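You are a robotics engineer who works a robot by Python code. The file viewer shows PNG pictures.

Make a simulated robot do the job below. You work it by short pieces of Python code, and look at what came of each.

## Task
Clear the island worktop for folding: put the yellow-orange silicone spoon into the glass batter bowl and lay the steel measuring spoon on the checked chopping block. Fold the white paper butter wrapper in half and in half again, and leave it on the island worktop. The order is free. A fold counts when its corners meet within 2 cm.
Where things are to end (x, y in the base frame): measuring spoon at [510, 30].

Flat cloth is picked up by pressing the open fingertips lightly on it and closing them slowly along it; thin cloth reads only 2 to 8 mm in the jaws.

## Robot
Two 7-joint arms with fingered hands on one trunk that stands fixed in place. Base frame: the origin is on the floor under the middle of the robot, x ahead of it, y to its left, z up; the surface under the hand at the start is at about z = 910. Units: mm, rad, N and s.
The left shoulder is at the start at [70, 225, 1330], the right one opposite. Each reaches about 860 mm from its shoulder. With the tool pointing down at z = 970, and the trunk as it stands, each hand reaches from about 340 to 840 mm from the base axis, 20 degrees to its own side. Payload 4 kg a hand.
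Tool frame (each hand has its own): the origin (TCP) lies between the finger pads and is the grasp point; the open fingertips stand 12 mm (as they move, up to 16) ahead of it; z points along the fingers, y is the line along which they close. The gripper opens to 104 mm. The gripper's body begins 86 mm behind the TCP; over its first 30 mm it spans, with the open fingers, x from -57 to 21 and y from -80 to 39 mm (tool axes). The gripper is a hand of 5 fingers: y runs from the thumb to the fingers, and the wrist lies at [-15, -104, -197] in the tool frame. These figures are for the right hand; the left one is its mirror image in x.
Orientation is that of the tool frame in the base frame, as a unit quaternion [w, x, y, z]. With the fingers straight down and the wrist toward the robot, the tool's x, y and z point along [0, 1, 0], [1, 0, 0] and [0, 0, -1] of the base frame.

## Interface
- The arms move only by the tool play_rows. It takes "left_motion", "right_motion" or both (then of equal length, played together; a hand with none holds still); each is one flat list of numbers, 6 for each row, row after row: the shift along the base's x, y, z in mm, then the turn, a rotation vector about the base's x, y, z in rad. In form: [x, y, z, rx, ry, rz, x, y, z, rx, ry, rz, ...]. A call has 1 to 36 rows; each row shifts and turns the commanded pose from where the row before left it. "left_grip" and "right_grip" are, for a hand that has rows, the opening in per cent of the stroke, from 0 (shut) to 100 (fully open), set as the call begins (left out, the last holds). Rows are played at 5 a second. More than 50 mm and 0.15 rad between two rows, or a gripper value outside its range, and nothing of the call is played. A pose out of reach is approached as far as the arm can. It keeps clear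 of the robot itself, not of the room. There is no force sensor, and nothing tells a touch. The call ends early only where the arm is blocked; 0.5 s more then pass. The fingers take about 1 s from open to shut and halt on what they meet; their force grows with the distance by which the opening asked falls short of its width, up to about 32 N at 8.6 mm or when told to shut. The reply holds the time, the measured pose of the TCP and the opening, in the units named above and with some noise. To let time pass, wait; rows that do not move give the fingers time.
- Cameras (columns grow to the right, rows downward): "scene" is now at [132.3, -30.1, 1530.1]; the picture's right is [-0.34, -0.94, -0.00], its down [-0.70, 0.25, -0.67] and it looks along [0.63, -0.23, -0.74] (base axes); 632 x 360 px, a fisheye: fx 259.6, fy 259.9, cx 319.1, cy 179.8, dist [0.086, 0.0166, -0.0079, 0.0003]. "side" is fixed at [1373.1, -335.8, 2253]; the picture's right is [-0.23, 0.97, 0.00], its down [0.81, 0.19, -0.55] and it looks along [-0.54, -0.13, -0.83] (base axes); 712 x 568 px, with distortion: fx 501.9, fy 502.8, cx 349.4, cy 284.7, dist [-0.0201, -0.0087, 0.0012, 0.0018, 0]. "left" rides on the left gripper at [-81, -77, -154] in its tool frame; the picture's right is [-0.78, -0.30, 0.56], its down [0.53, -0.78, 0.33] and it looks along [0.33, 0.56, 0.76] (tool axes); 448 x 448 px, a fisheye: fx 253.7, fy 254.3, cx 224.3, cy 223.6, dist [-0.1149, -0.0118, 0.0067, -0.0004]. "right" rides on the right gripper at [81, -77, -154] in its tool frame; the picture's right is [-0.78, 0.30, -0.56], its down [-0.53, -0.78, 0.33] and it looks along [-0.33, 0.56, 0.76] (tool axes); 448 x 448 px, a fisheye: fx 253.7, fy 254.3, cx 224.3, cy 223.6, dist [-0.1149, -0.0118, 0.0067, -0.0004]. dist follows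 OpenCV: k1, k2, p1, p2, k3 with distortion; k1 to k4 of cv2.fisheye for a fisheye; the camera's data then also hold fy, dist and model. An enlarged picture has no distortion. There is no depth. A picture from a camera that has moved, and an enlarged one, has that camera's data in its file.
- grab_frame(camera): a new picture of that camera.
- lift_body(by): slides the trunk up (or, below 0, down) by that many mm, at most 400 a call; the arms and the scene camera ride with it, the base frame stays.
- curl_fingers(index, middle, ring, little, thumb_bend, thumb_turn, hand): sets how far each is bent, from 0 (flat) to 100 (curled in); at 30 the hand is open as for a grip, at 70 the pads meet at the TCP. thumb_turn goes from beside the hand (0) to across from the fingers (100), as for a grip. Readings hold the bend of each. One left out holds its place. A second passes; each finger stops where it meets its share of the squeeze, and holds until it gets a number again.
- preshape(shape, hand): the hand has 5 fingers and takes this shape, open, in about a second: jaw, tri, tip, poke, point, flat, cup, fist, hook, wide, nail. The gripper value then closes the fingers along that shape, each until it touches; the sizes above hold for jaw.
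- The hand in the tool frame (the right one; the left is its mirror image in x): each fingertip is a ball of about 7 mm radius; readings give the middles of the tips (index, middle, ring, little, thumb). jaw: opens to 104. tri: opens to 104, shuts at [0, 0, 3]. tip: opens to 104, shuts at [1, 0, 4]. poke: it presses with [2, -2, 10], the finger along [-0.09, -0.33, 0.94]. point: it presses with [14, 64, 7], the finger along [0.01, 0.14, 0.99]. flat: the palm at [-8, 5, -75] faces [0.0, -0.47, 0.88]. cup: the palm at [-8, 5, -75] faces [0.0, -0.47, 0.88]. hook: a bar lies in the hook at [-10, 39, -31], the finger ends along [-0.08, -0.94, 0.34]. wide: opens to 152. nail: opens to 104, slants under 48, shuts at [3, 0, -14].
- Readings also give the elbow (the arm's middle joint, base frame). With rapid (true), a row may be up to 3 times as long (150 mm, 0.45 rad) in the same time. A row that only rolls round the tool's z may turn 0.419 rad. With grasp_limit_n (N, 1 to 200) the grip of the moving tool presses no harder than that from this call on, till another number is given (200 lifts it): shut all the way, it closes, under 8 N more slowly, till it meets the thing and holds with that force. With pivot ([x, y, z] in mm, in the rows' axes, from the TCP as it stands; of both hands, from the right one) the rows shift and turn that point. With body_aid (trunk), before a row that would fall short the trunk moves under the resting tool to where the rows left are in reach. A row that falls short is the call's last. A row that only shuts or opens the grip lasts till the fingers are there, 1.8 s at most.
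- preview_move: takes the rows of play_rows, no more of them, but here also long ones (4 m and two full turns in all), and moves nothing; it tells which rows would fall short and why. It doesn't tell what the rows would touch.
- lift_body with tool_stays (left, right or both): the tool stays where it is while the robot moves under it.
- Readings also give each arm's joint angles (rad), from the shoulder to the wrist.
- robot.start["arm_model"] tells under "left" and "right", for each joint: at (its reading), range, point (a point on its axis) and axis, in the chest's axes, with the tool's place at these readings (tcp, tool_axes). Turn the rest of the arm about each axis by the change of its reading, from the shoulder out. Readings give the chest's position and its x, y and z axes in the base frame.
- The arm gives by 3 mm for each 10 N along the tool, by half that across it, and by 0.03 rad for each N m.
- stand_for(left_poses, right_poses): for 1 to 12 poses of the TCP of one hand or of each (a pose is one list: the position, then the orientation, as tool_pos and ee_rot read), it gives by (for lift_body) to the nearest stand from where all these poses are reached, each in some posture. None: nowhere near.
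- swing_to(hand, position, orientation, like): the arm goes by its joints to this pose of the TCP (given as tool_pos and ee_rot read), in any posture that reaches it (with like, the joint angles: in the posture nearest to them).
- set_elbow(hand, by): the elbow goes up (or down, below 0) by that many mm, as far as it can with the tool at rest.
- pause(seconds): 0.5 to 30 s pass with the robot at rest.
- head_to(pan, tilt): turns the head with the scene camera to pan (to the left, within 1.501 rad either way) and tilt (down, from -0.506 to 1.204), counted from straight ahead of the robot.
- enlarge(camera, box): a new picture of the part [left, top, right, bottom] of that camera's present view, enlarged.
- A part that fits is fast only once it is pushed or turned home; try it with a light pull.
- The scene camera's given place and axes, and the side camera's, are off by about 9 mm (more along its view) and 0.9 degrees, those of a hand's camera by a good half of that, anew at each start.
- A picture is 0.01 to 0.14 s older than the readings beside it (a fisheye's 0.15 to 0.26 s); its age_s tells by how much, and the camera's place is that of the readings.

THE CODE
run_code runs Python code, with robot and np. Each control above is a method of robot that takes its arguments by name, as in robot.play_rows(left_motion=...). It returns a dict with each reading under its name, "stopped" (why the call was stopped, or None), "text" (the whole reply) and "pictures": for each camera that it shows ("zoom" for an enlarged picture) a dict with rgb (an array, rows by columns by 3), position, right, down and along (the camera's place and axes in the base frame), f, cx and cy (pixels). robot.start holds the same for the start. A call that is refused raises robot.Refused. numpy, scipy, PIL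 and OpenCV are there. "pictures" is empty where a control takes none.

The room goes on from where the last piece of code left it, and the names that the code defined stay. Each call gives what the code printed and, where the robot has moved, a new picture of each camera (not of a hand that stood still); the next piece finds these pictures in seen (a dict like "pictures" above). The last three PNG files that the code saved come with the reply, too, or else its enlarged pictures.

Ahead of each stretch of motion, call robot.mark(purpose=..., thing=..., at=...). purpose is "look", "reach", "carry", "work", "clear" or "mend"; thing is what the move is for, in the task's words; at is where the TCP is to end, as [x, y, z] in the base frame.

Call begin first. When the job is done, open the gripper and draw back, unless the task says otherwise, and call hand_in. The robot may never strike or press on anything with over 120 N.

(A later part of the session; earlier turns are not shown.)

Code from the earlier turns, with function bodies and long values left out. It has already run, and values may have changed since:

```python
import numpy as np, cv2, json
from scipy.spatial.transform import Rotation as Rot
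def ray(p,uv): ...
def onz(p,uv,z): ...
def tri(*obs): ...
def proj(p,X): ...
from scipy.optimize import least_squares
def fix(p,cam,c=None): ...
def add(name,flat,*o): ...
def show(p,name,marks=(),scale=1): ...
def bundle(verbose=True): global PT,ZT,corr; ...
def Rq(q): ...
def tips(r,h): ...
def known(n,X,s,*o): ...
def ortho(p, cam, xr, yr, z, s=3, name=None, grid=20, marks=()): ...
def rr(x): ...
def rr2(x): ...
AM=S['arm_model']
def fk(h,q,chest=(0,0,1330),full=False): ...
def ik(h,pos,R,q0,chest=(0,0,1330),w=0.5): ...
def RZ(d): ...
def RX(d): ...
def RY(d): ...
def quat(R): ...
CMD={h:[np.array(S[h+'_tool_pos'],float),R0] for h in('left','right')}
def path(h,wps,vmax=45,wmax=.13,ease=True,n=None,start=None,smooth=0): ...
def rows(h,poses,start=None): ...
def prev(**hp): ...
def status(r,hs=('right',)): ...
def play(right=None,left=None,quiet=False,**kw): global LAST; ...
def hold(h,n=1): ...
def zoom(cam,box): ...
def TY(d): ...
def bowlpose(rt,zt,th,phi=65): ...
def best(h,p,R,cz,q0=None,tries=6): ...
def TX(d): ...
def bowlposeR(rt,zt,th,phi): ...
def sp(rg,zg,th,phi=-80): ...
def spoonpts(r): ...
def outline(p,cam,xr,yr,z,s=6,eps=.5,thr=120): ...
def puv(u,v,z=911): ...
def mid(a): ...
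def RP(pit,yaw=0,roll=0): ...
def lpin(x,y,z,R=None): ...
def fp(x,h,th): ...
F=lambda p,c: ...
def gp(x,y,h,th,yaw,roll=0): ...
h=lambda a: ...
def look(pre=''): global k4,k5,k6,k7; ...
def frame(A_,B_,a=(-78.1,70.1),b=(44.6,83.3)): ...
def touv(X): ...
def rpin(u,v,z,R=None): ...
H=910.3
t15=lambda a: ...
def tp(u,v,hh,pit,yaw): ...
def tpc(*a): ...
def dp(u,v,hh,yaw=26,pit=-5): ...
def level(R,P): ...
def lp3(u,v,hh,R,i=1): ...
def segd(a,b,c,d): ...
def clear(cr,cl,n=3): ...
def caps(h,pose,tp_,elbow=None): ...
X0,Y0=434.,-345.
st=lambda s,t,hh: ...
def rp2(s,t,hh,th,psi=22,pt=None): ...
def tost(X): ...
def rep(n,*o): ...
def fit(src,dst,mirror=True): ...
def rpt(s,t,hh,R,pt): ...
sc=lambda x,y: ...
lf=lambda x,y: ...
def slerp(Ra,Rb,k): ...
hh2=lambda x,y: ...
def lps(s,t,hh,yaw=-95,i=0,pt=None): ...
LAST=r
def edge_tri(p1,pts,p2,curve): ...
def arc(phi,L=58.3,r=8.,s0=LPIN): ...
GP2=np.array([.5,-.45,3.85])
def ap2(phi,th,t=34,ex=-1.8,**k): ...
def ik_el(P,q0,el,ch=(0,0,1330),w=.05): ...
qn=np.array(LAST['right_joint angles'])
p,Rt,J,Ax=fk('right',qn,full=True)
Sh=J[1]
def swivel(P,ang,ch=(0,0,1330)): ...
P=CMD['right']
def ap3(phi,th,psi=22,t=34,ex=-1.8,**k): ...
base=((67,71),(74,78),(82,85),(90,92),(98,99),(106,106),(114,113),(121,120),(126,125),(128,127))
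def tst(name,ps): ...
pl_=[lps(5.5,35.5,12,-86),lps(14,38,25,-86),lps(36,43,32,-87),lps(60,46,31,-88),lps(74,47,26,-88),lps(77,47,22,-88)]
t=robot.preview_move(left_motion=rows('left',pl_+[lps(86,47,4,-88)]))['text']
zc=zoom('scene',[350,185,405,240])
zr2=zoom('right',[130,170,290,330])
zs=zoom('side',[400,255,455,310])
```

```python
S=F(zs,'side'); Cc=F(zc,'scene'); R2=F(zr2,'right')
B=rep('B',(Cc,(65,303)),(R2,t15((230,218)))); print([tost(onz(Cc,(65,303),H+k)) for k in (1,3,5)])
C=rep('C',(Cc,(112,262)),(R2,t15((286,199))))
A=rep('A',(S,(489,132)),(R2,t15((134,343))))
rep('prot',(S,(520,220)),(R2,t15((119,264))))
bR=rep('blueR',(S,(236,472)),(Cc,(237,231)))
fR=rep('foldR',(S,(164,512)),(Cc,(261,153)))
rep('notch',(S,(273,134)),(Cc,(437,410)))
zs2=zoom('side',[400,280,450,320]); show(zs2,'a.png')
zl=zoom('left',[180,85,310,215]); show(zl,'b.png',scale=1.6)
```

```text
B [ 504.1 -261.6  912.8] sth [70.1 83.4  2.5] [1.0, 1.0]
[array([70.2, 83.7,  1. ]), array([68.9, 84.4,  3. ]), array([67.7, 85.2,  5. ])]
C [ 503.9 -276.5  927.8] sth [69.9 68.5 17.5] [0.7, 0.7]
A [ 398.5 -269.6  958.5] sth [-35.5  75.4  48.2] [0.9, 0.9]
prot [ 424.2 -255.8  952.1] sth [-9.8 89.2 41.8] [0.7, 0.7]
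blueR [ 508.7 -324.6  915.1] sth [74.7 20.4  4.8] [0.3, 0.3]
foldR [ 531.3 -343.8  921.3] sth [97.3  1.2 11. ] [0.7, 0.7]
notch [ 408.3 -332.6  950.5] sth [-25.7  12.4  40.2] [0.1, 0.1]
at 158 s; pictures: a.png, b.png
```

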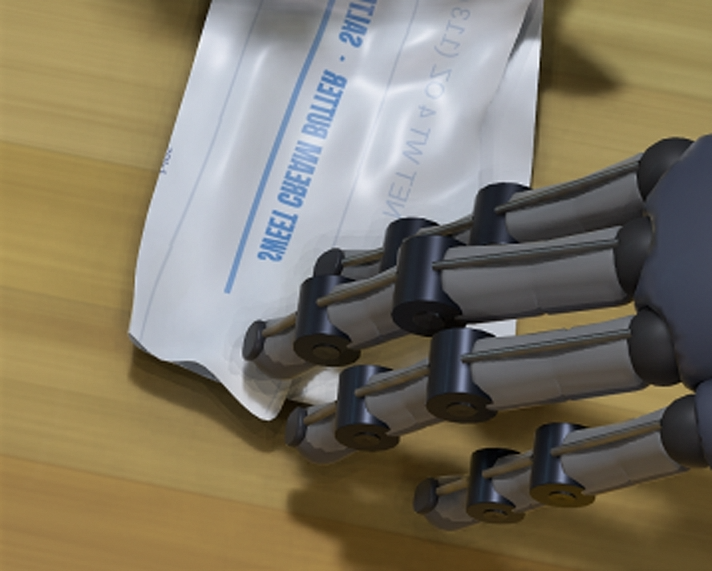

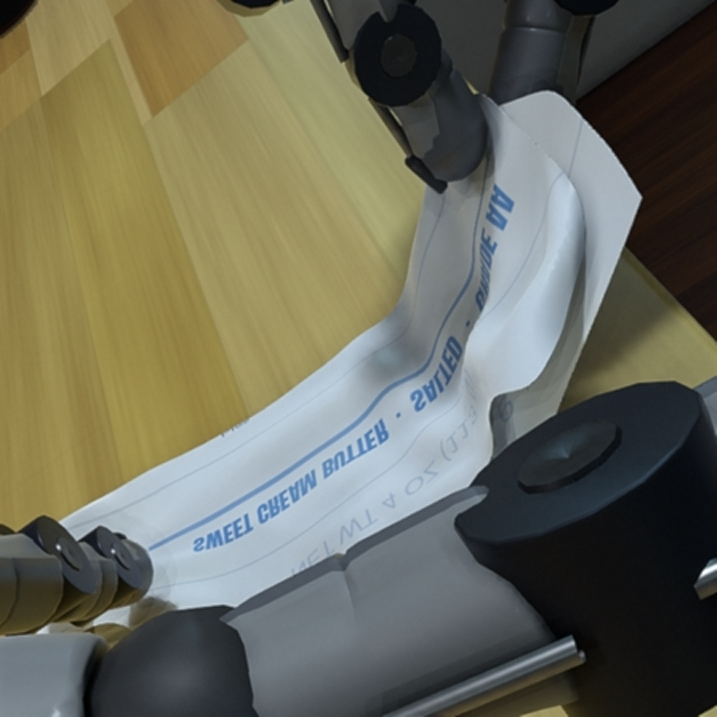

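```python
Lf=F(zl,'left')
sideedge=[(272,137),(258,160),(246,195),(233,232),(224,262),(217,295),(205,330),(193,365),(183,400),(172,440),(166,480)]
print('closed edge'); edge_tri(Lf,[lf(*p) for p in [(424,200),(415,245),(408,280),(398,308),(370,332),(330,360),(280,395),(230,432),(170,462)]],S,sideedge)
blue=[(346,168),(335,205),(321,245),(308,275),(297,305),(282,345),(267,385),(252,425),(236,472)]
print('blue'); edge_tri(Lf,[lf(*p) for p in [(486,185),(478,235),(468,280),(448,315),(430,360),(395,385),(365,415),(320,447),(250,490),(150,550)]],S,blue)
print('open edge'); edge_tri(Lf,[lf(*p) for p in [(642,197),(622,245),(600,305),(580,355),(558,410)]],S,[(489,132),(483,165),(477,200),(470,230),(465,260),(463,300),(461,350),(458,395)])
```

```text
closed edge
(265.0, 125.0) [-10.6   8.1  29. ] [0.2, 0.2]
(259.375, 153.125) [-5.2  6.7 21.1] [0.1, 0.1]
(255.0, 175.0) [-0.8  5.9 14.8] [0.2, 0.2]
(248.75, 192.5) [ 3.8  5.3 10.1] [0.2, 0.2]
(231.25, 207.5) [11.4  5.1  9. ] [0.2, 0.2]
(206.25, 225.0) [22.2  4.1  8. ] [0.2, 0.2]
(175.0, 246.875) [35.6  2.7  7.3] [0.2, 0.2]
(143.75, 270.0) [50.4  1.2  5.5] [0.1, 0.1]
(106.25, 288.75) [66.4  0.2  7.5] [0.0, 0.0]
blue
(303.75, 115.625) [-18.5  35.9  40.1] [0.1, 0.1]
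(298.75, 146.875) [-14.   35.3  32.6] [0.1, 0.1]
(292.5, 175.0) [-9.2 34.4 25.3] [0.1, 0.1]
(280.0, 196.875) [-3.4 33.4 20.9] [0.3, 0.3]
(268.75, 225.0) [ 3.9 31.  12.4] [0.2, 0.2]
(246.875, 240.625) [12.2 29.8 11.2] [0.2, 0.2]
(228.125, 259.375) [20.2 28.6  8.5] [0.2, 0.2]
(200.0, 279.375) [32.2 26.4  6.2] [0.1, 0.1]
(156.25, 306.25) [50.4 23.8  5.1] [0.0, 0.0]
(93.75, 343.75) [76.8 21.4  6. ] [1.3, 1.3]
open edge
(401.25, 123.125) [-31.5  76.2  48.1] [0.0, 0.0]
(388.75, 153.125) [-26.8  76.3  43.2] [0.1, 0.1]
(375.0, 190.625) [-21.1  76.6  36.5] [0.0, 0.0]
(362.5, 221.875) [-15.9  76.7  30.6] [0.2, 0.2]
(348.75, 256.25) [-9.5 76.8 23.5] [0.2, 0.2]
at 158 s; pictures: none, as the robot has not moved
```

```python
pl_=[lps(70,43,29,-89),lps(50,32,31,-91),lps(33,24,27,-92),lps(27.3,21.4,18,-92),lps(23.5,21.2,12,-92),lps(19.5,21,7.3,-92),lps(18.5,21,3.9,-92),lps(18.5,21,3.9,-92)]
cur=CMD['right']
pr_=hold('right',4)+[(cur[0]+[0.3,0,-1],cur[1]),(cur[0]+[.7,0,-2],cur[1]),(cur[0]+[1,0,-2.5],cur[1]),(cur[0]+[1,0,-2.5],cur[1])]
LTf=np.array(LAST['left_fingertips'])
print([clear(caps('right',a,LAST['right_fingertips']),caps('left',b,LTf),1) for a,b in zip(pr_,pl_)])
t=robot.preview_move(left_motion=rows('left',pl_),right_motion=rows('right',pr_))['text']; print(t)
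assert t.startswith('every')
robot.mark(purpose='mend',thing='butter wrapper',at=[float(v) for v in pl_[-1][0]])
r=play(left=pl_,right=pr_)
T=tips(r,'right'); print(tost(T[0]),tost(T[4])); print([tost(t) for t in tips(r,'left')[:4]])
zc=zoom('scene',[350,190,405,245]); zs=zoom('side',[400,255,455,310]); zl=zoom('left',[160,110,280,230])
show(zs,'a.png'); show(zc,'b.png'); show(zl,'c.png',scale=1.6)
```

```text
[[(72, 'f0', 'f0')], [(50, 'f0', 'f0')], [(34, 'f0t', 'f0')], [(30, 'f0t', 'f0')], [(27, 'f0t', 'f0')], [(24, 'f0t', 'f0')], [(23, 'f0t', 'f0')], [(23, 'f0t', 'f0')]]
every row is in reach
left fingertips at the last pose, as now bent (base frame): [[452.0, -324.0, 914.0], [472.0, -337.0, 914.0], [491.0, -327.0, 913.0], [507.0, -299.0, 916.0], [363.0, -188.0, 983.0]]
right fingertips at the last pose, as now bent (base frame): [[415.0, -311.0, 959.0], [389.0, -340.0, 996.0], [385.0, -358.0, 997.0], [384.0, -371.0, 998.0], [401.0, -312.0, 954.0]]
t 159.9 stopped None chest [-0.7, -0.6, 1329.1]
right [408.7, -313.3, 957.9] err [ 1.8 -0.4 -1.8] rot [-0.3 -0.   0.4] w 0.7 bend [70.0, 94.0, 96.0, 97.0, 70.0, 100.0]
   q [-0.752, 1.293, -0.037, 2.112, 2.279, 0.253, -0.853] elbow [25.1, -539.9, 1249.9]
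   tips [[1.1, 6.3, 4.0], [-9.0, -3.6, -47.9], [-25.4, -7.2, -57.2], [-36.8, -7.8, -62.9], [-1.0, -8.7, 2.9]]
left [463.1, -247.3, 896.9] err [ 0.2 -1.   2. ] rot [-0.5  0.   0. ] w 161.9 bend [13.0, 10.0, 13.0, 33.0, 5.0, 3.0]
   q [0.991, -0.202, -1.487, 0.834, 1.637, -0.747, -0.84] elbow [338.2, 138.3, 1153.8]
   tips [[-8.6, 80.0, -9.1], [10.3, 92.7, -7.9], [31.6, 82.0, -11.3], [44.0, 54.2, -18.0], [-107.8, -43.0, -87.8]]
[-18.2  34.3  47. ] [-32.1  31.8  41.4]
[array([19. , 20.1,  7.6]), array([37.4,  6.7,  6.9]), array([59.2, 17. ,  7.3]), array([72.8, 45. ,  9.1])]
at 160 s; pictures: scene, left, side, a.png, b.png, c.png
```

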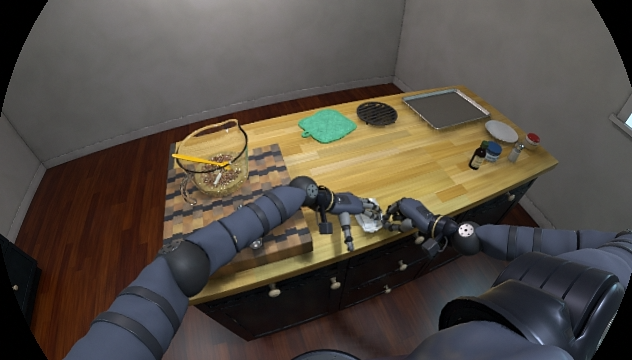

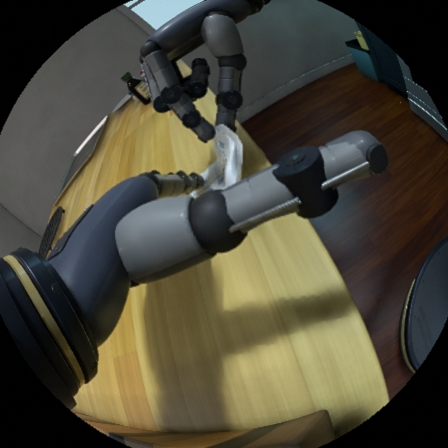

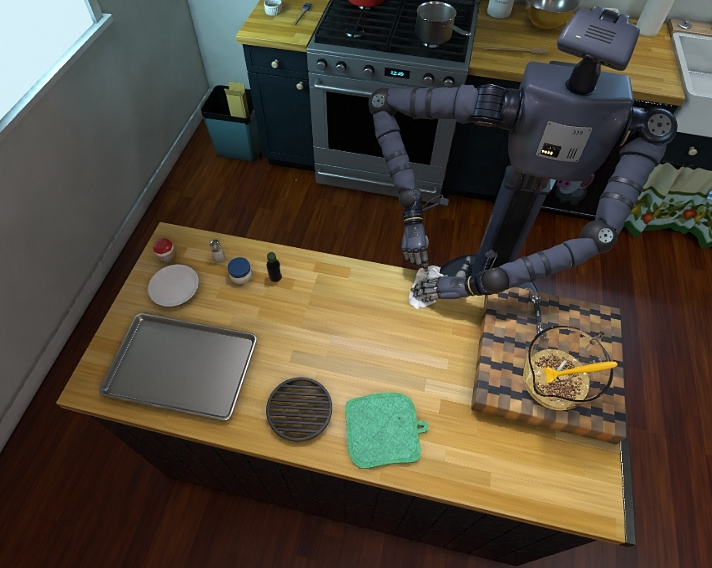

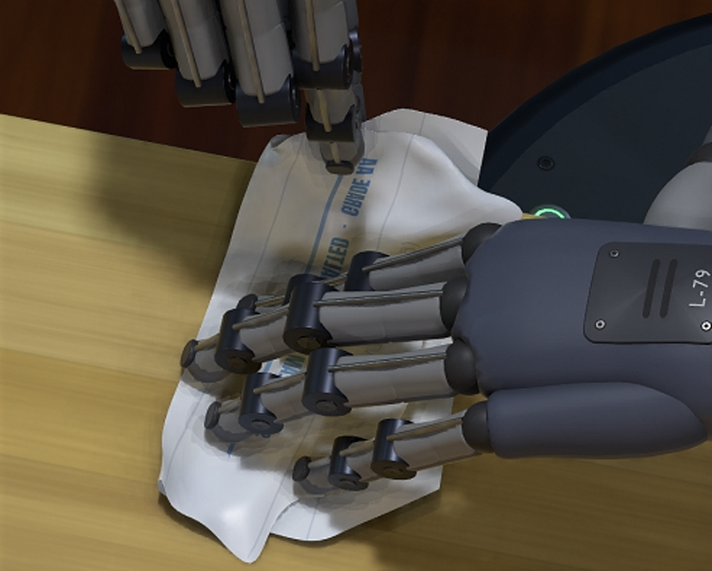

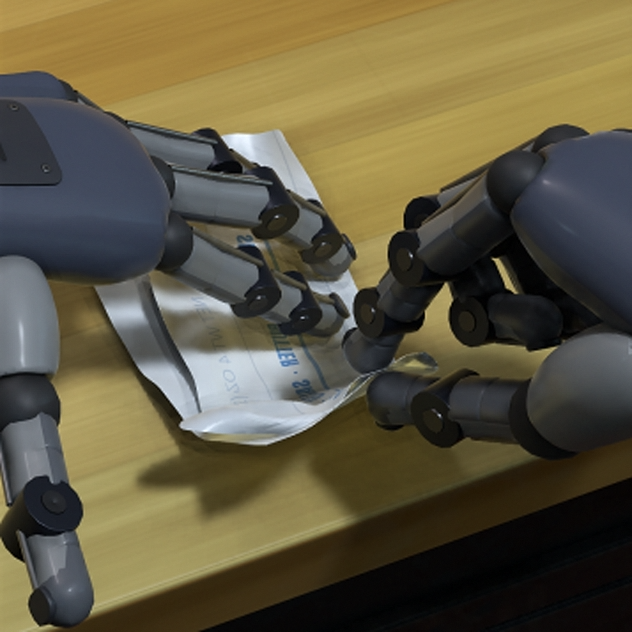

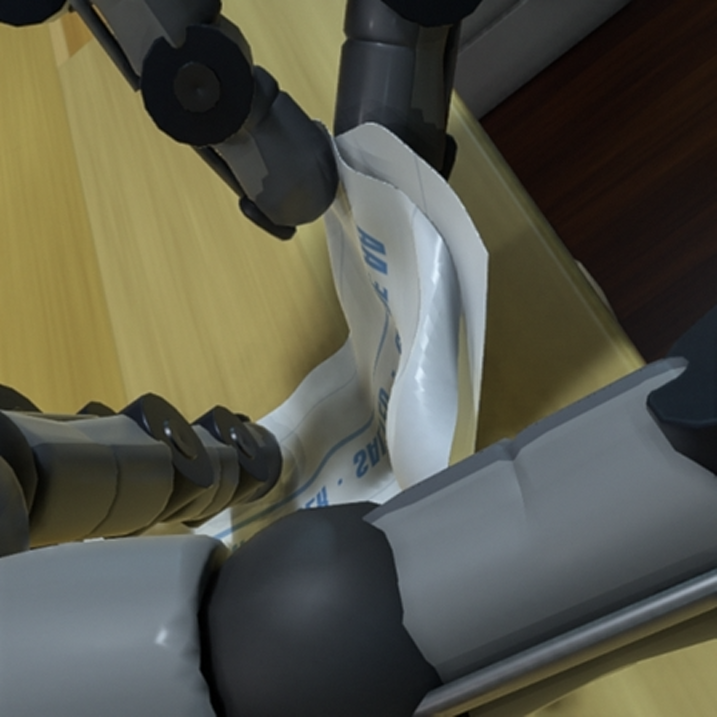

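```python
S=F(zs,'side'); Cc=F(zc,'scene'); Lf=F(zl,'left')
B=onz(S,(440,489),H+1.5); print('B',tost(B))
fR=rep('foldR',(S,(160,487)),(Cc,(279,129)))
bR=onz(S,(229,456),H+1.5); print('blueR',tost(bR))
A=rep('A',(S,(488,131)),(Lf,lf(488,252)))
rep('notch',(S,(272,138)),(Cc,(439,368)))
sideedge=[(272,140),(258,162),(246,195),(233,232),(224,262),(217,285),(205,315),(195,335)]
print('closed edge'); edge_tri(Lf,[lf(*p) for p in [(327,235),(335,285),(349,335),(325,362),(300,385),(270,412)]],S,sideedge)
def tf(a0,b0,a1,b1):
    f,a=fit([a0,b0],[a1,b1],mirror=False); g,_=fit([a1,b1],[a0,b0],mirror=False); return f,g,a
f2,g2,ang=tf((57.3,79.8),(80.4,-5.4),tost(B)[:2],tost(fR)[:2]); print(ang,'pin flat',g2((19,20.1)),'blueR flat',g2(tost(bR)[:2]))
```

```text
B [64.6 81.5  1.5]
foldR [ 521.8 -346.2  919.4] sth [87.8 -1.2  9.1] [0.5, 0.5]
blueR [67.5 17.8  1.5]
A [ 398.8 -269.2  959.7] sth [-35.2  75.8  49.4] [0.1, 0.1]
notch [ 407.8 -333.1  948.2] sth [-26.2  11.9  37.9] [0.5, 0.5]
closed edge
(204.375, 146.875) [-13.7   8.1  24.9] [0.0, 0.0]
(209.375, 178.125) [-9.2  6.7 15.8] [0.1, 0.1]
(218.125, 209.375) [-5.6  5.8  6. ] [0.2, 0.2]
(203.125, 226.25) [1.1 5.  3.8] [0.1, 0.1]
(187.5, 240.625) [7.3 4.4 2.7] [0.1, 0.1]
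(168.75, 257.5) [15.2  2.9  0.8] [0.1, 0.1]
0.5007800913006706 pin flat [11.5 17.7] blueR flat [60.  14.9]
at 160 s; pictures: none, as the robot has not moved
```

```python
GP3=np.array([0,-1.2,3.5])
def hp(phi,th,Rr_=57.5,m=10.,t=36.5,psi=22,ex=(-1.8,.4,1.0)):
    f=np.radians(phi); return rp2(m-Rr_*np.cos(f)+ex[0],t+ex[1],.8+Rr_*np.sin(f)+ex[2],th,psi=psi,pt=GP3)
print(tost(CMD['right'][0]+CMD['right'][1].apply(GP3)))
pr_=[hp(54,67,56.3,t=34),hp(60,67,56.8,t=35.5),hp(66,68,57.3),hp(71,69,57.7),hp(74,70,58),hp(74,70,58)]
cl=caps('left',CMD['left'],LAST['left_fingertips'])
print([clear(caps('right',a,LAST['right_fingertips']),cl,1) for a in pr_])
assert tst('pull',pr_)
robot.mark(purpose='work',thing='butter wrapper',at=[float(v) for v in pr_[-1][0]])
r=play(right=pr_)
T=tips(r,'right'); print(tost(T[0]),tost(T[4])); print([tost(t) for t in tips(r,'left')[:4]])
zc=zoom('scene',[350,190,405,245]); zs=zoom('side',[400,255,455,310]); zl=zoom('left',[160,110,280,230]); zr2=zoom('right',[130,170,290,330])
show(zr2,'a.png',scale=1.5); show(zc,'b.png'); show(zl,'c.png',scale=1.6)
```

```text
[-27.   33.4  45.9]
[[(21, 'f0t', 'f0')], [(17, 'f0t', 'f0')], [(13, 'f0t', 'f0')], [(11, 'f0t', 'f0')], [(9, 'f0t', 'f0')], [(9, 'f0t', 'f0')]]
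pull 6 every row is in reach
t 161.3 stopped None chest [-0.5, -0.7, 1329.0]
right [428.4, -310.5, 970.9] err [ 2.2 -1.1 -0.4] rot [-0.  -0.1  0.3] w 0.7 bend [70.0, 94.0, 96.0, 97.0, 70.0, 100.0]
   q [-0.508, 1.428, -0.26, 2.115, 2.494, 0.298, -0.918] elbow [60.9, -548.3, 1271.9]
   tips [[1.1, 6.3, 4.0], [-9.0, -3.6, -47.9], [-25.4, -7.2, -57.2], [-36.8, -7.8, -62.9], [-1.0, -8.7, 2.9]]
[ 1.4 37.1 59.7] [-12.7  34.6  54.7]
[array([19.3, 19.8,  7.8]), array([37.7,  6.5,  7.3]), array([58.1, 16.8,  7.9]), array([73. , 44.8,  9.3])]
at 161 s; pictures: scene, right, side, a.png, b.png, c.png
```

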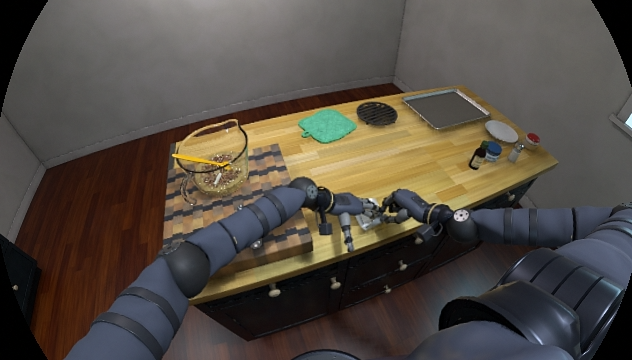

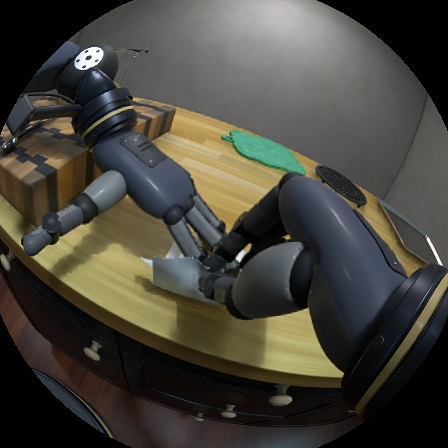

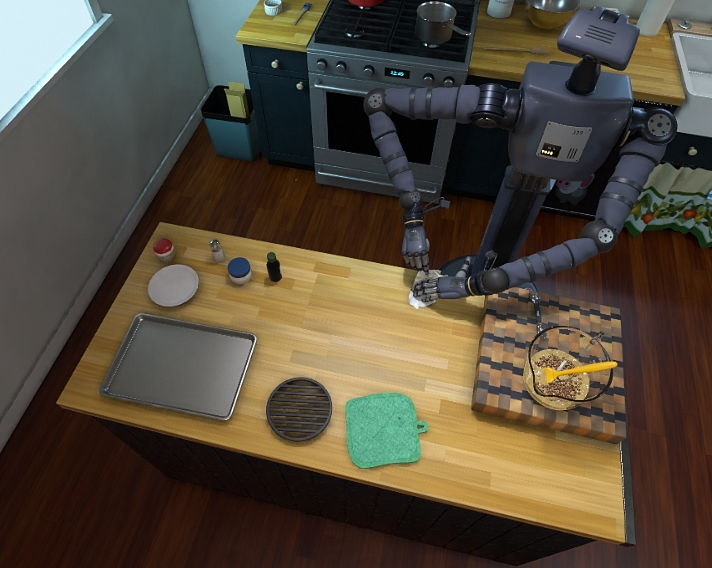

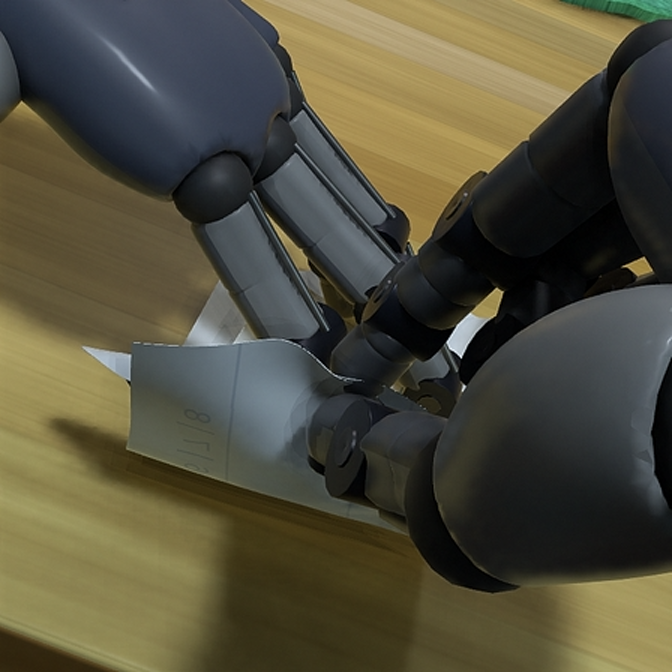

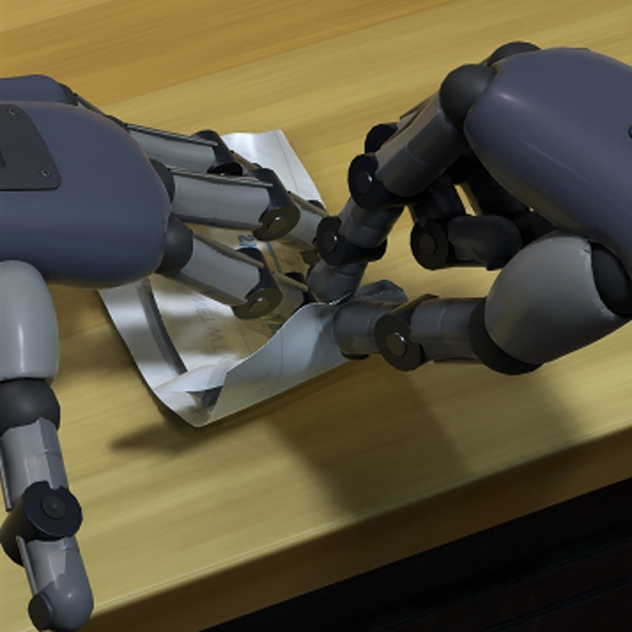

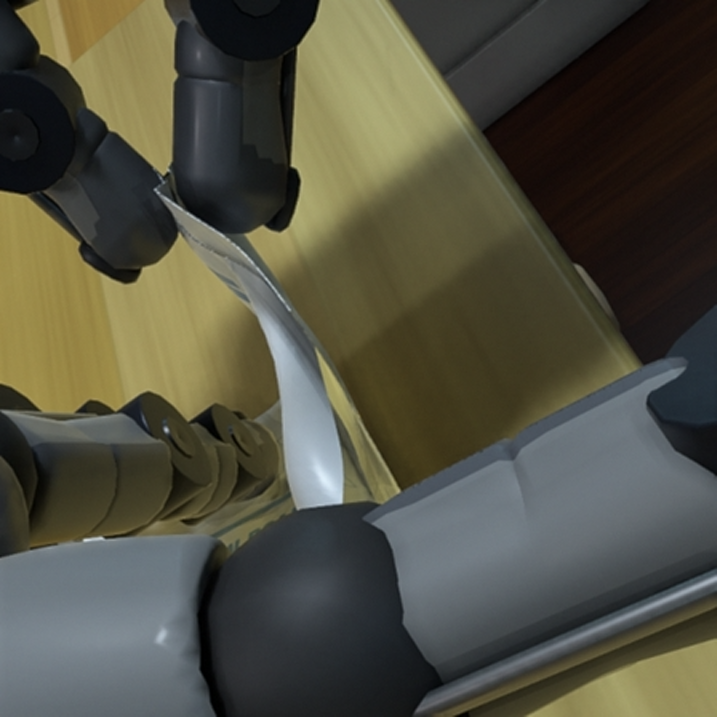

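```python
S=F(zs,'side'); Cc=F(zc,'scene'); Lf=F(zl,'left'); R2=F(zr2,'right')
zs2=zoom('side',[408,262,445,297]); show(zs2,'a.png')
show(dict(rgb=zc['rgb'][260:440,130:430]),'b.png',scale=3)
A=rep('A',(R2,t15((133,342))),(Cc,(226,371)))
rep('prot',(R2,t15((81,347))),(Cc,(152,394)))
```

```text
A [ 417.2 -266.2  969.7] sth [-16.8  78.8  59.4] [0.5, 0.5]
prot [ 429.6 -251.9  947.3] sth [-4.4 93.1 37. ] [0.7, 0.7]
at 161 s; pictures: a.png, b.png
```

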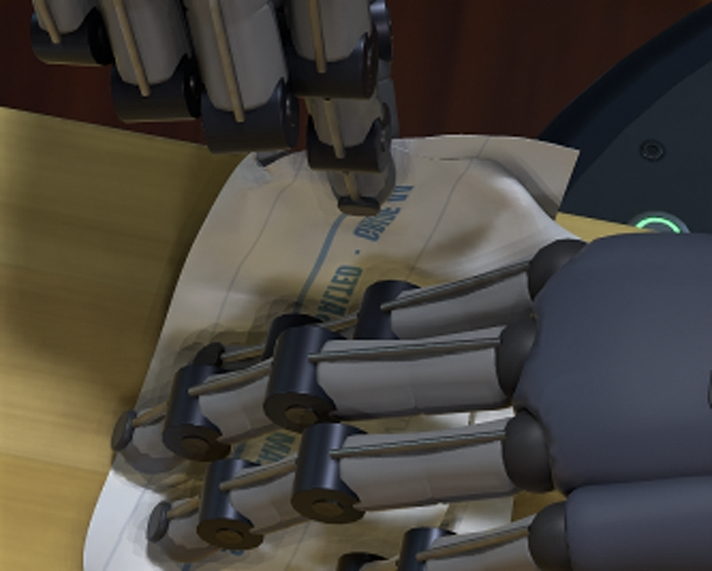

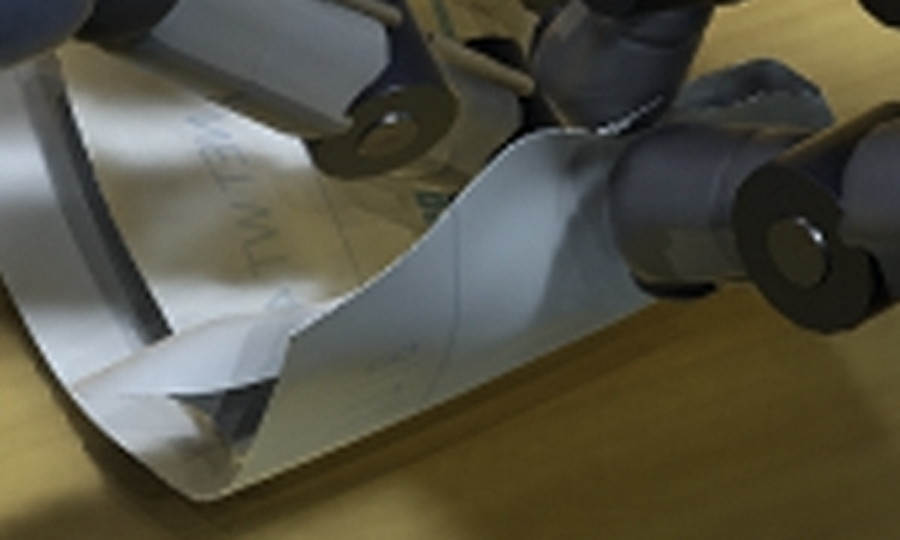

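```python
S2=F(zs2,'side')
def ont(p,uv,t):
    o,d=ray(p,uv); return tost(o+d*(Y0+t-o[1])/d[1])
rep('notch',(S2,(250,153)),(Cc,(130+830/3,260+115/3)))
for px in [(290,338),(275,395),(255,440),(232,482),(205,499),(160,475),(110,430),(65,385),(25,320),(0,265)]:
    print(px,ont(Cc,(130+px[0]/3,260+px[1]/3),79),ont(Cc,(130+px[0]/3,260+px[1]/3),77))
sideedge=[(250,155),(232,180),(215,208),(197,237),(180,275),(168,310),(158,345),(148,375),(138,400)]
print('closed edge'); edge_tri(Lf,[lf(*p) for p in [(258,322),(272,360),(280,398),(268,410),(257,420)]],S2,sideedge)
for px in sideedge: print(px,ont(S2,px,12),ont(S2,px,8),ont(S2,px,4))
```

```text
notch [ 426.2 -331.   959.7] sth [-7.8 14.  49.4] [0.2, 0.2]
(290, 338) [-17.6  79.   58.9] [-15.1  77.   54.1]
(275, 395) [-17.5  79.   48.8] [-15.   77.   43.9]
(255, 440) [-16.2  79.   38.8] [-13.7  77.   33.9]
(232, 482) [-14.3  79.   28.3] [-11.7  77.   23.3]
(205, 499) [-10.8  79.   19.8] [-8.3 77.  14.7]
(160, 475) [-3.  79.  12.3] [-0.4 77.   7.1]
(110, 430) [ 6.6 79.   6.1] [ 9.3 77.   0.8]
(65, 385) [15.7 79.   0.9] [18.5 77.  -4.3]
(25, 320) [24.8 79.  -0.2] [27.7 77.  -5.5]
(0, 265) [31.1 79.   1.1] [34.  77.  -4.2]
closed edge
(161.25, 201.25) [ 4.3  4.9 17.6] [0.0, 0.0]
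(170.0, 225.0) [7.1 4.  9.6] [0.1, 0.1]
(175.0, 248.75) [10.9  3.4  1.9] [0.0, 0.0]
(167.5, 256.25) [14.1  3.1  1.2] [0.1, 0.1]
(160.625, 262.5) [17.1  2.6  0.5] [0.1, 0.1]
(250, 155) [173.8  12.  297.7] [486.1   8.  726. ] [ 798.3    4.  1154.4]
(232, 180) [-32.4  12.    4.8] [364.7   8.  553.6] [ 761.7    4.  1102.3]
(215, 208) [-337.8   12.  -432. ] [184.8   8.  296.4] [ 707.4    4.  1024.7]
(197, 237) [-1000.1    12.  -1378.5] [-205.2    8.  -261. ] [589.7   4.  856.6]
(180, 275) [-2330.2    12.  -3299.3] [ -988.4     8.  -1392. ] [353.4   4.  515.3]
(168, 310) [-4280.3    12.  -6145.9] [-2136.7     8.  -3068.2] [6.9 4.  9.5]
(158, 345) [ -7332.9     12.  -10647.7] [-3934.2     8.  -5719.1] [-535.5    4.  -790.4]
(148, 375) [-36313.2     12.  -53142.2] [-20999.       8.  -30741.6] [-5684.8     4.  -8341. ]
(138, 400) [11954.5    12.  17579. ] [ 7423.     8. 10902.] [2891.6    4.  4225. ]
at 161 s; pictures: none, as the robot has not moved
```

```python
for s_ in (92,98,104): print(s_,robot.preview_move(left_motion=rows('left',[lps(25,22,20,-92),lps(60,40,30,-89),lps(s_,51,20,-88),lps(s_,51,4,-88)]))['text'].split('\n')[0][:120])
pl_=[lps(20,21.3,11,-92),lps(29,24,24,-91),lps(50,35,32,-90),lps(74,46,32,-88),lps(88,50,26,-88),lps(91,50.5,22,-88)]
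robot.mark(purpose='work',thing='butter wrapper',at=[float(v) for v in lps(91,50.5,4,-88)[0]])
r=play(left=pl_)
zc=zoom('scene',[350,180,405,235]); zr2=zoom('right',[130,170,290,330]); zs=zoom('side',[400,265,455,320]); zl=zoom('left',[180,85,310,215])
show(zs,'a.png'); show(zc,'b.png'); show(zl,'c.png',scale=1.6)
```

```text
92 every row is in reach
98 every row is in reach
104 left hand would fall short: row 4 (row 4: the arm would meet the robot's body; short by 7.0 mm and 0.0 rad; the last pos
t 163.0 stopped None chest [-0.3, -0.7, 1329.2]
left [530.0, -216.2, 911.4] err [ 0.   0.  -1.6] rot [-0.1  0.  -0.1] w 161.4 bend [14.0, 10.0, 14.0, 33.0, 5.0, 3.0]
   q [1.054, -0.223, -1.4, 0.628, 1.745, -0.826, -0.993] elbow [349.7, 133.5, 1179.4]
   tips [[-9.2, 79.9, -7.6], [11.9, 92.8, -8.5], [30.2, 81.4, -10.0], [44.0, 54.2, -18.0], [-107.8, -43.0, -87.8]]
at 163 s; pictures: scene, left, side, a.png, b.png, c.png
```

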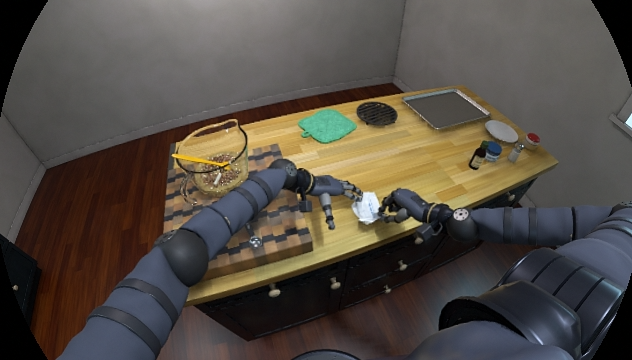

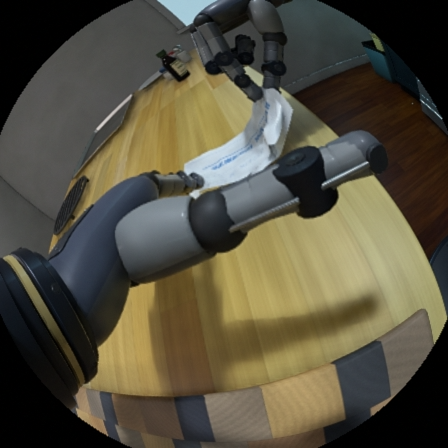

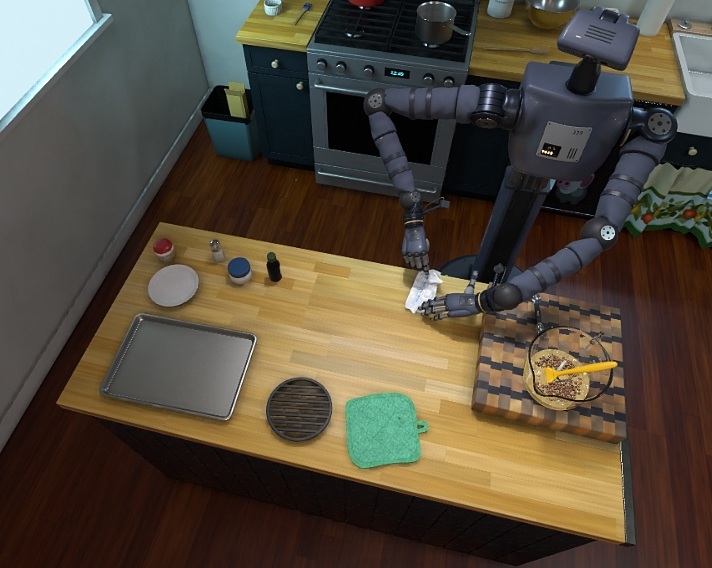

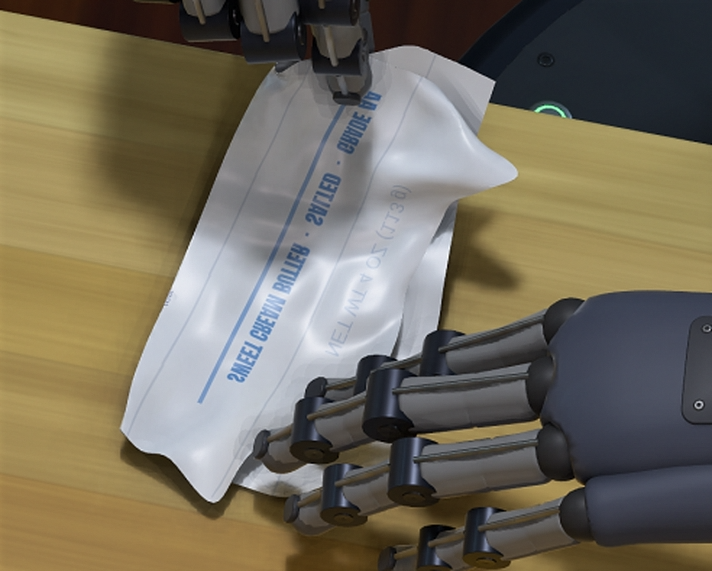

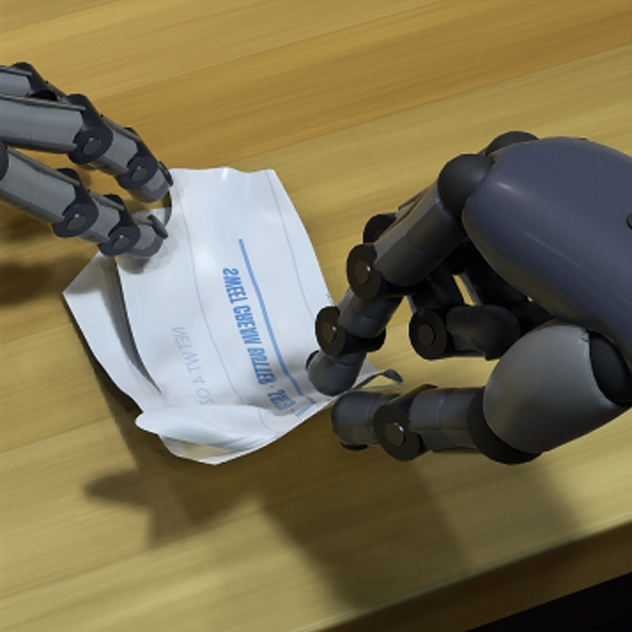

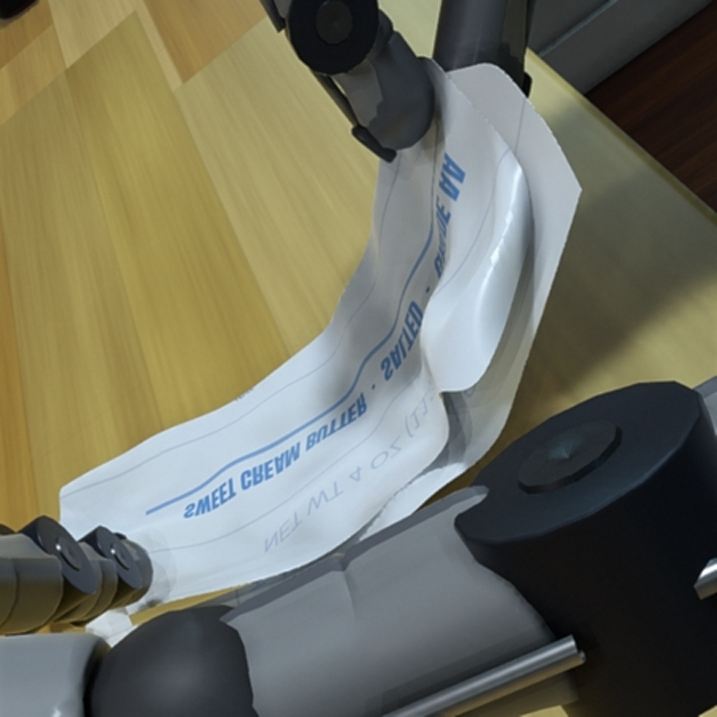

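```python
S=F(zs,'side'); Cc=F(zc,'scene'); Lf=F(zl,'left'); R2=F(zr2,'right')
show(zr2,'a.png',scale=1.5)
print('B',[tost(onz(Cc,(62,293),H+k)) for k in (1,3,5)])
fR=rep('foldR',(S,(121,428)),(Cc,(274,169)),(Lf,lf(61,488)))
bR=rep('blueR',(S,(200,402)),(Cc,(241,239)),(Lf,lf(146,513)))
tR=rep('tipR',(S,(213,502)),(Cc,(171,169)))
A=rep('A',(S,(495,82)),(Lf,lf(582,189)))
rep('notch',(S,(273,65)),(Cc,(402,381)))
sideedge=[(273,66),(258,90),(243,120),(228,150),(212,190),(198,225),(185,260),(168,295),(150,335),(133,375),(126,405)]
print('closed edge'); edge_tri(Lf,[lf(*p) for p in [(378,175),(373,215),(368,250),(348,287),(326,329),(290,360),(245,395),(190,420),(130,450)]],S,sideedge)
print('low edge',[tost(onz(S,p,H+1.5)) for p in [(240,485),(262,493),(283,497)]])
```

```text
B [array([91.8, 75.3,  1. ]), array([90.5, 76.1,  3. ]), array([89.2, 76.9,  5. ])]
foldR [ 542.4 -354.3  921.7] sth [108.4  -9.3  11.4] [0.8, 0.5, 1.2]
blueR [ 523.8 -333.1  915.4] sth [89.8 11.9  5.1] [0.5, 0.7, 1.1]
tipR [ 557.4 -324.   916.8] sth [123.4  21.    6.5] [0.2, 0.2]
A [ 423.3 -264.7  965.2] sth [-10.7  80.3  54.9] [0.6, 0.6]
notch [ 429.4 -330.6  961.9] sth [-4.6 14.4 51.6] [0.2, 0.2]
closed edge
(236.25, 109.375) [ 8.6  8.3 37. ] [0.2, 0.2]
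(233.125, 134.375) [13.3  5.8 29.1] [0.1, 0.1]
(230.0, 156.25) [17.5  4.5 22.6] [0.1, 0.1]
(217.5, 179.375) [24.5  3.  17.6] [0.3, 0.3]
(203.75, 205.625) [33.4  0.9 10.8] [0.2, 0.2]
(181.25, 225.0) [44.  -0.8  8.6] [0.2, 0.2]
(153.125, 246.875) [57.7 -4.1  5.7] [0.2, 0.2]
(118.75, 262.5) [72.3 -6.7  7.1] [0.2, 0.2]
(81.25, 281.25) [89.7 -9.3  8.1] [0.2, 0.2]
low edge [array([112.9,  28.2,   1.5]), array([114.1,  35. ,   1.5]), array([114. ,  41.3,   1.5])]
at 163 s; pictures: a.png
```

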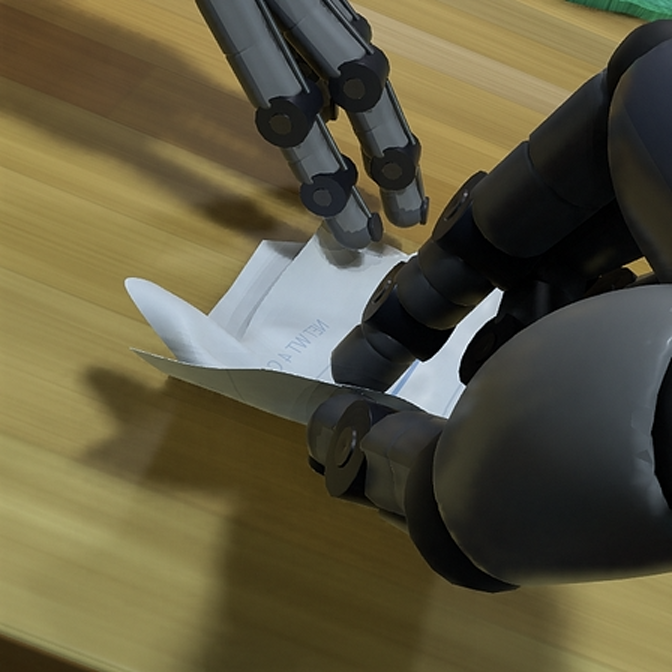

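```python
cur=CMD['right']; g0=tost(cur[0]+cur[1].apply(GP3)); print(g0)
def gq(s,t,hh,th,psi=22): return rp2(s,t,hh,th,psi=psi,pt=GP3)
back=[gq(g0[0]-20*k,g0[1]+8*k,g0[2],70-3*k,22+4*k) for k in (.15,.45,.78,1)]
roll=[gq(s,t,hh,th,ps_) for s,t,hh,th,ps_ in [(-23,44.7,57.5,71,26),(-15,44.5,58,77,25),(-6,44.3,58,84,24),(3,44,57.5,91,23),(12,43.6,56,98,22),(21,43.2,53.5,105,22),(30,42.7,50,112,22),(38,42.2,45,119,22),(45,41.8,40,125,22),(51,41.4,34,131,22),(57,41,27,136,22),(61,40.7,20,140,22),(64,40.5,14,143,22)]]
tst('back',back); tst('back+roll',back+roll); tst('back+roll9',back+roll[:9])
for ps_ in (24,26,28,30):
  for th in (62,67):
    bk=[gq(g0[0]-20*k,g0[1]+8*k,g0[2],70+(th-70)*k,22+(ps_-22)*k) for k in (.15,.45,.78,1)]
    tst('psi%d th%d'%(ps_,th),bk+[gq(-26,44.8,57.5,(th+71)/2,(ps_+26)/2)]+roll)
```

```text
[-7.8 36.9 57.6]
back 4 every row is in reach
back+roll 17 right hand would fall short: row 7, 8, 9, 10, 11, 12, 13, 14, 15, 16 (row 7: joint 5 at its end (1 is at the shoulder); short by 8.0 mm and 0.105 rad;
back+roll9 13 right hand would fall short: row 7, 8, 9, 10, 11, 12, 13 (row 7: joint 5 at its end (1 is at the shoulder); short by 8.0 mm and 0.105 rad; another pos
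psi24 th62 18 right hand would fall short: row 8, 9, 10, 11, 12, 13, 14, 15, 16, 17 (row 8: joint 5 at its end (1 is at the shoulder); short by 8.0 mm and 0.105 rad
psi24 th67 18 right hand would fall short: row 8, 9, 10, 11, 12, 13, 14, 15, 16, 17 (row 8: joint 5 at its end (1 is at the shoulder); short by 8.0 mm and 0.105 rad
psi26 th62 18 right hand would fall short: row 8, 9, 10, 11, 12, 13, 14, 15, 16, 17 (row 8: joint 5 at its end (1 is at the shoulder); short by 8.0 mm and 0.105 rad
psi26 th67 18 right hand would fall short: row 8, 9, 10, 11, 12, 13, 14, 15, 16, 17 (row 8: joint 5 at its end (1 is at the shoulder); short by 8.0 mm and 0.105 rad
psi28 th62 18 right hand would fall short: row 8, 9, 10, 11, 12, 13, 14, 15, 16, 17 (row 8: joint 5 at its end (1 is at the shoulder); short by 8.0 mm and 0.105 rad
psi28 th67 18 right hand would fall short: row 8, 9, 10, 11, 12, 13, 14, 15, 16, 17 (row 8: joint 5 at its end (1 is at the shoulder); short by 8.0 mm and 0.105 rad
psi30 th62 18 every row is in reach
psi30 th67 18 right hand would fall short: row 8, 9, 10, 11, 12, 13, 14, 15, 16, 17 (row 8: joint 5 at its end (1 is at the shoulder); short by 8.0 mm and 0.105 rad
at 163 s; pictures: scene, side
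```

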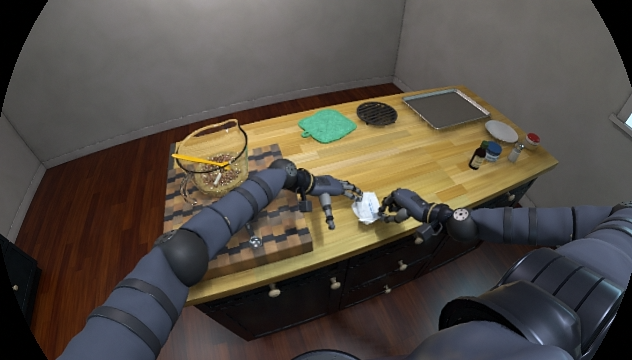

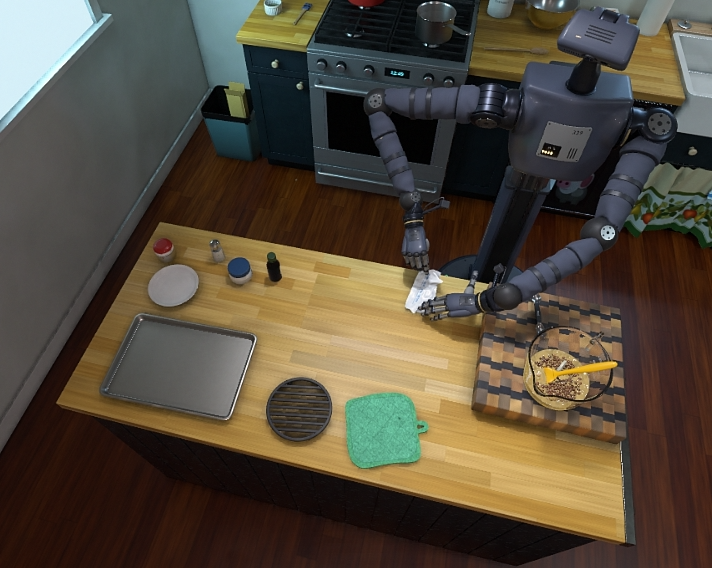

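```python
def mkroll(th0,ps0=22):
    pts=[(-23,44.7,57.5),(-15,44.5,58),(-6,44.3,58),(3,44,57.5),(12,43.6,56),(21,43.2,53.5),(30,42.7,50),(38,42.2,45),(45,41.8,40),(51,41.4,34),(57,41,27),(61,40.7,20),(64,40.5,14)]
    ths=[71,77,84,91,98,105,112,119,125,131,136,140,143]
    n=int(np.ceil((71-th0)/7.5))
    pre=[gq(-27.8+4.8*(i/n)**2,44.8,57.5,th0+(71-th0)*i/n,ps0+(22-ps0)*i/n) for i in range(1,n)]
    return pre+[gq(*p,t_) for p,t_ in zip(pts,ths)]
for ps_ in (22,26):
  for th in (58,54,50,46,42):
    bk=[gq(g0[0]-20*k,g0[1]+8*k,g0[2],70+(th-70)*k,22+(ps_-22)*k) for k in (.12,.35,.6,.85,1)]
    tst('psi%d th%d'%(ps_,th),bk+mkroll(th,ps_))
```

```text
psi22 th58 19 right hand would fall short: row 9, 10, 11, 12, 13, 14, 15, 16, 17, 18 (row 9: joint 5 at its end (1 is at the shoulder); short by 10.0 mm and 0.122 r
psi22 th54 20 right hand would fall short: row 10, 11, 12, 13, 14, 15, 16, 17, 18, 19 (row 10: joint 5 at its end (1 is at the shoulder); short by 10.0 mm and 0.122
psi22 th50 20 every row is in reach
psi22 th46 21 every row is in reach
psi22 th42 21 every row is in reach
psi26 th58 19 right hand would fall short: row 9, 10, 11, 12, 13, 14, 15, 16, 17, 18 (row 9: joint 5 at its end (1 is at the shoulder); short by 10.0 mm and 0.122 r
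psi26 th54 20 right hand would fall short: row 10, 11, 12, 13, 14, 15, 16, 17, 18, 19 (row 10: joint 5 at its end (1 is at the shoulder); short by 10.0 mm and 0.122
psi26 th50 20 right hand would fall short: row 10, 11, 12, 13, 14, 15, 16, 17, 18, 19 (row 10: joint 5 at its end (1 is at the shoulder); short by 10.0 mm and 0.122
psi26 th46 21 every row is in reach
psi26 th42 21 every row is in reach
at 163 s; pictures: scene, side
```

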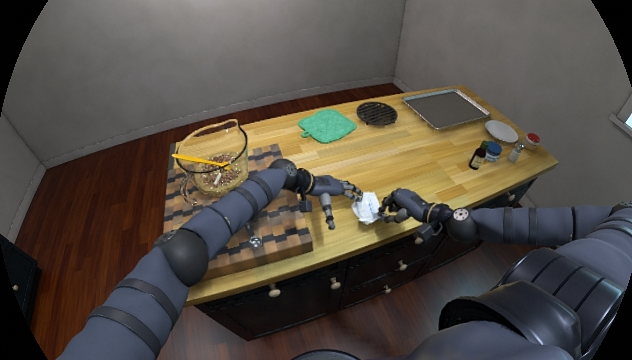

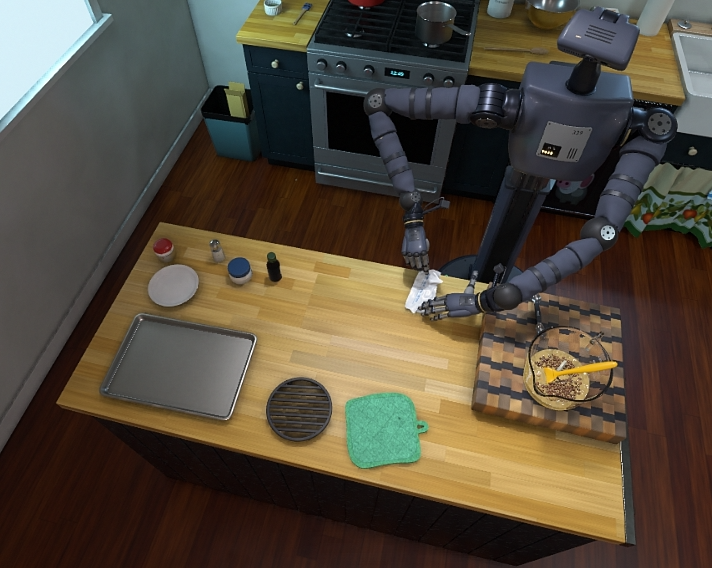

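```python
bk=[gq(g0[0]-23*k,g0[1]+8*k,g0[2]-6*k,70+(46.5-70)*k) for k in (.12,.35,.6,.85,1,1)]
assert tst('bk',bk)
robot.mark(purpose='work',thing='butter wrapper',at=[float(v) for v in bk[-1][0]])
r=play(right=bk)
T=tips(r,'right'); print(tost(T[0]),tost(T[4]))
zc=zoom('scene',[350,180,405,235]); zr2=zoom('right',[130,170,290,330]); zs=zoom('side',[400,265,455,320]); zl=zoom('left',[180,85,310,215])
show(zs,'a.png'); show(zc,'b.png'); show(zl,'c.png',scale=1.6)
```

```text
bk 6 every row is in reach
t 164.6 stopped None chest [-0.0, 1.2, 1329.9]
right [402.9, -301.8, 964.9] err [ 1.1 -0.4 -0.2] rot [-0.2  0.  -0. ] w 0.7 bend [70.0, 94.0, 96.0, 97.0, 70.0, 100.0]
   q [-0.632, 0.335, 0.332, 2.019, 1.937, -0.44, -1.251] elbow [-95.7, -339.9, 1069.3]
   tips [[1.1, 6.3, 4.0], [-9.0, -3.6, -47.9], [-25.4, -7.2, -57.2], [-36.8, -7.8, -62.9], [-1.0, -8.7, 2.9]]
[-24.3  45.7  56.5] [-35.3  43.3  46.4]
at 165 s; pictures: scene, right, side, a.png, b.png, c.png
```

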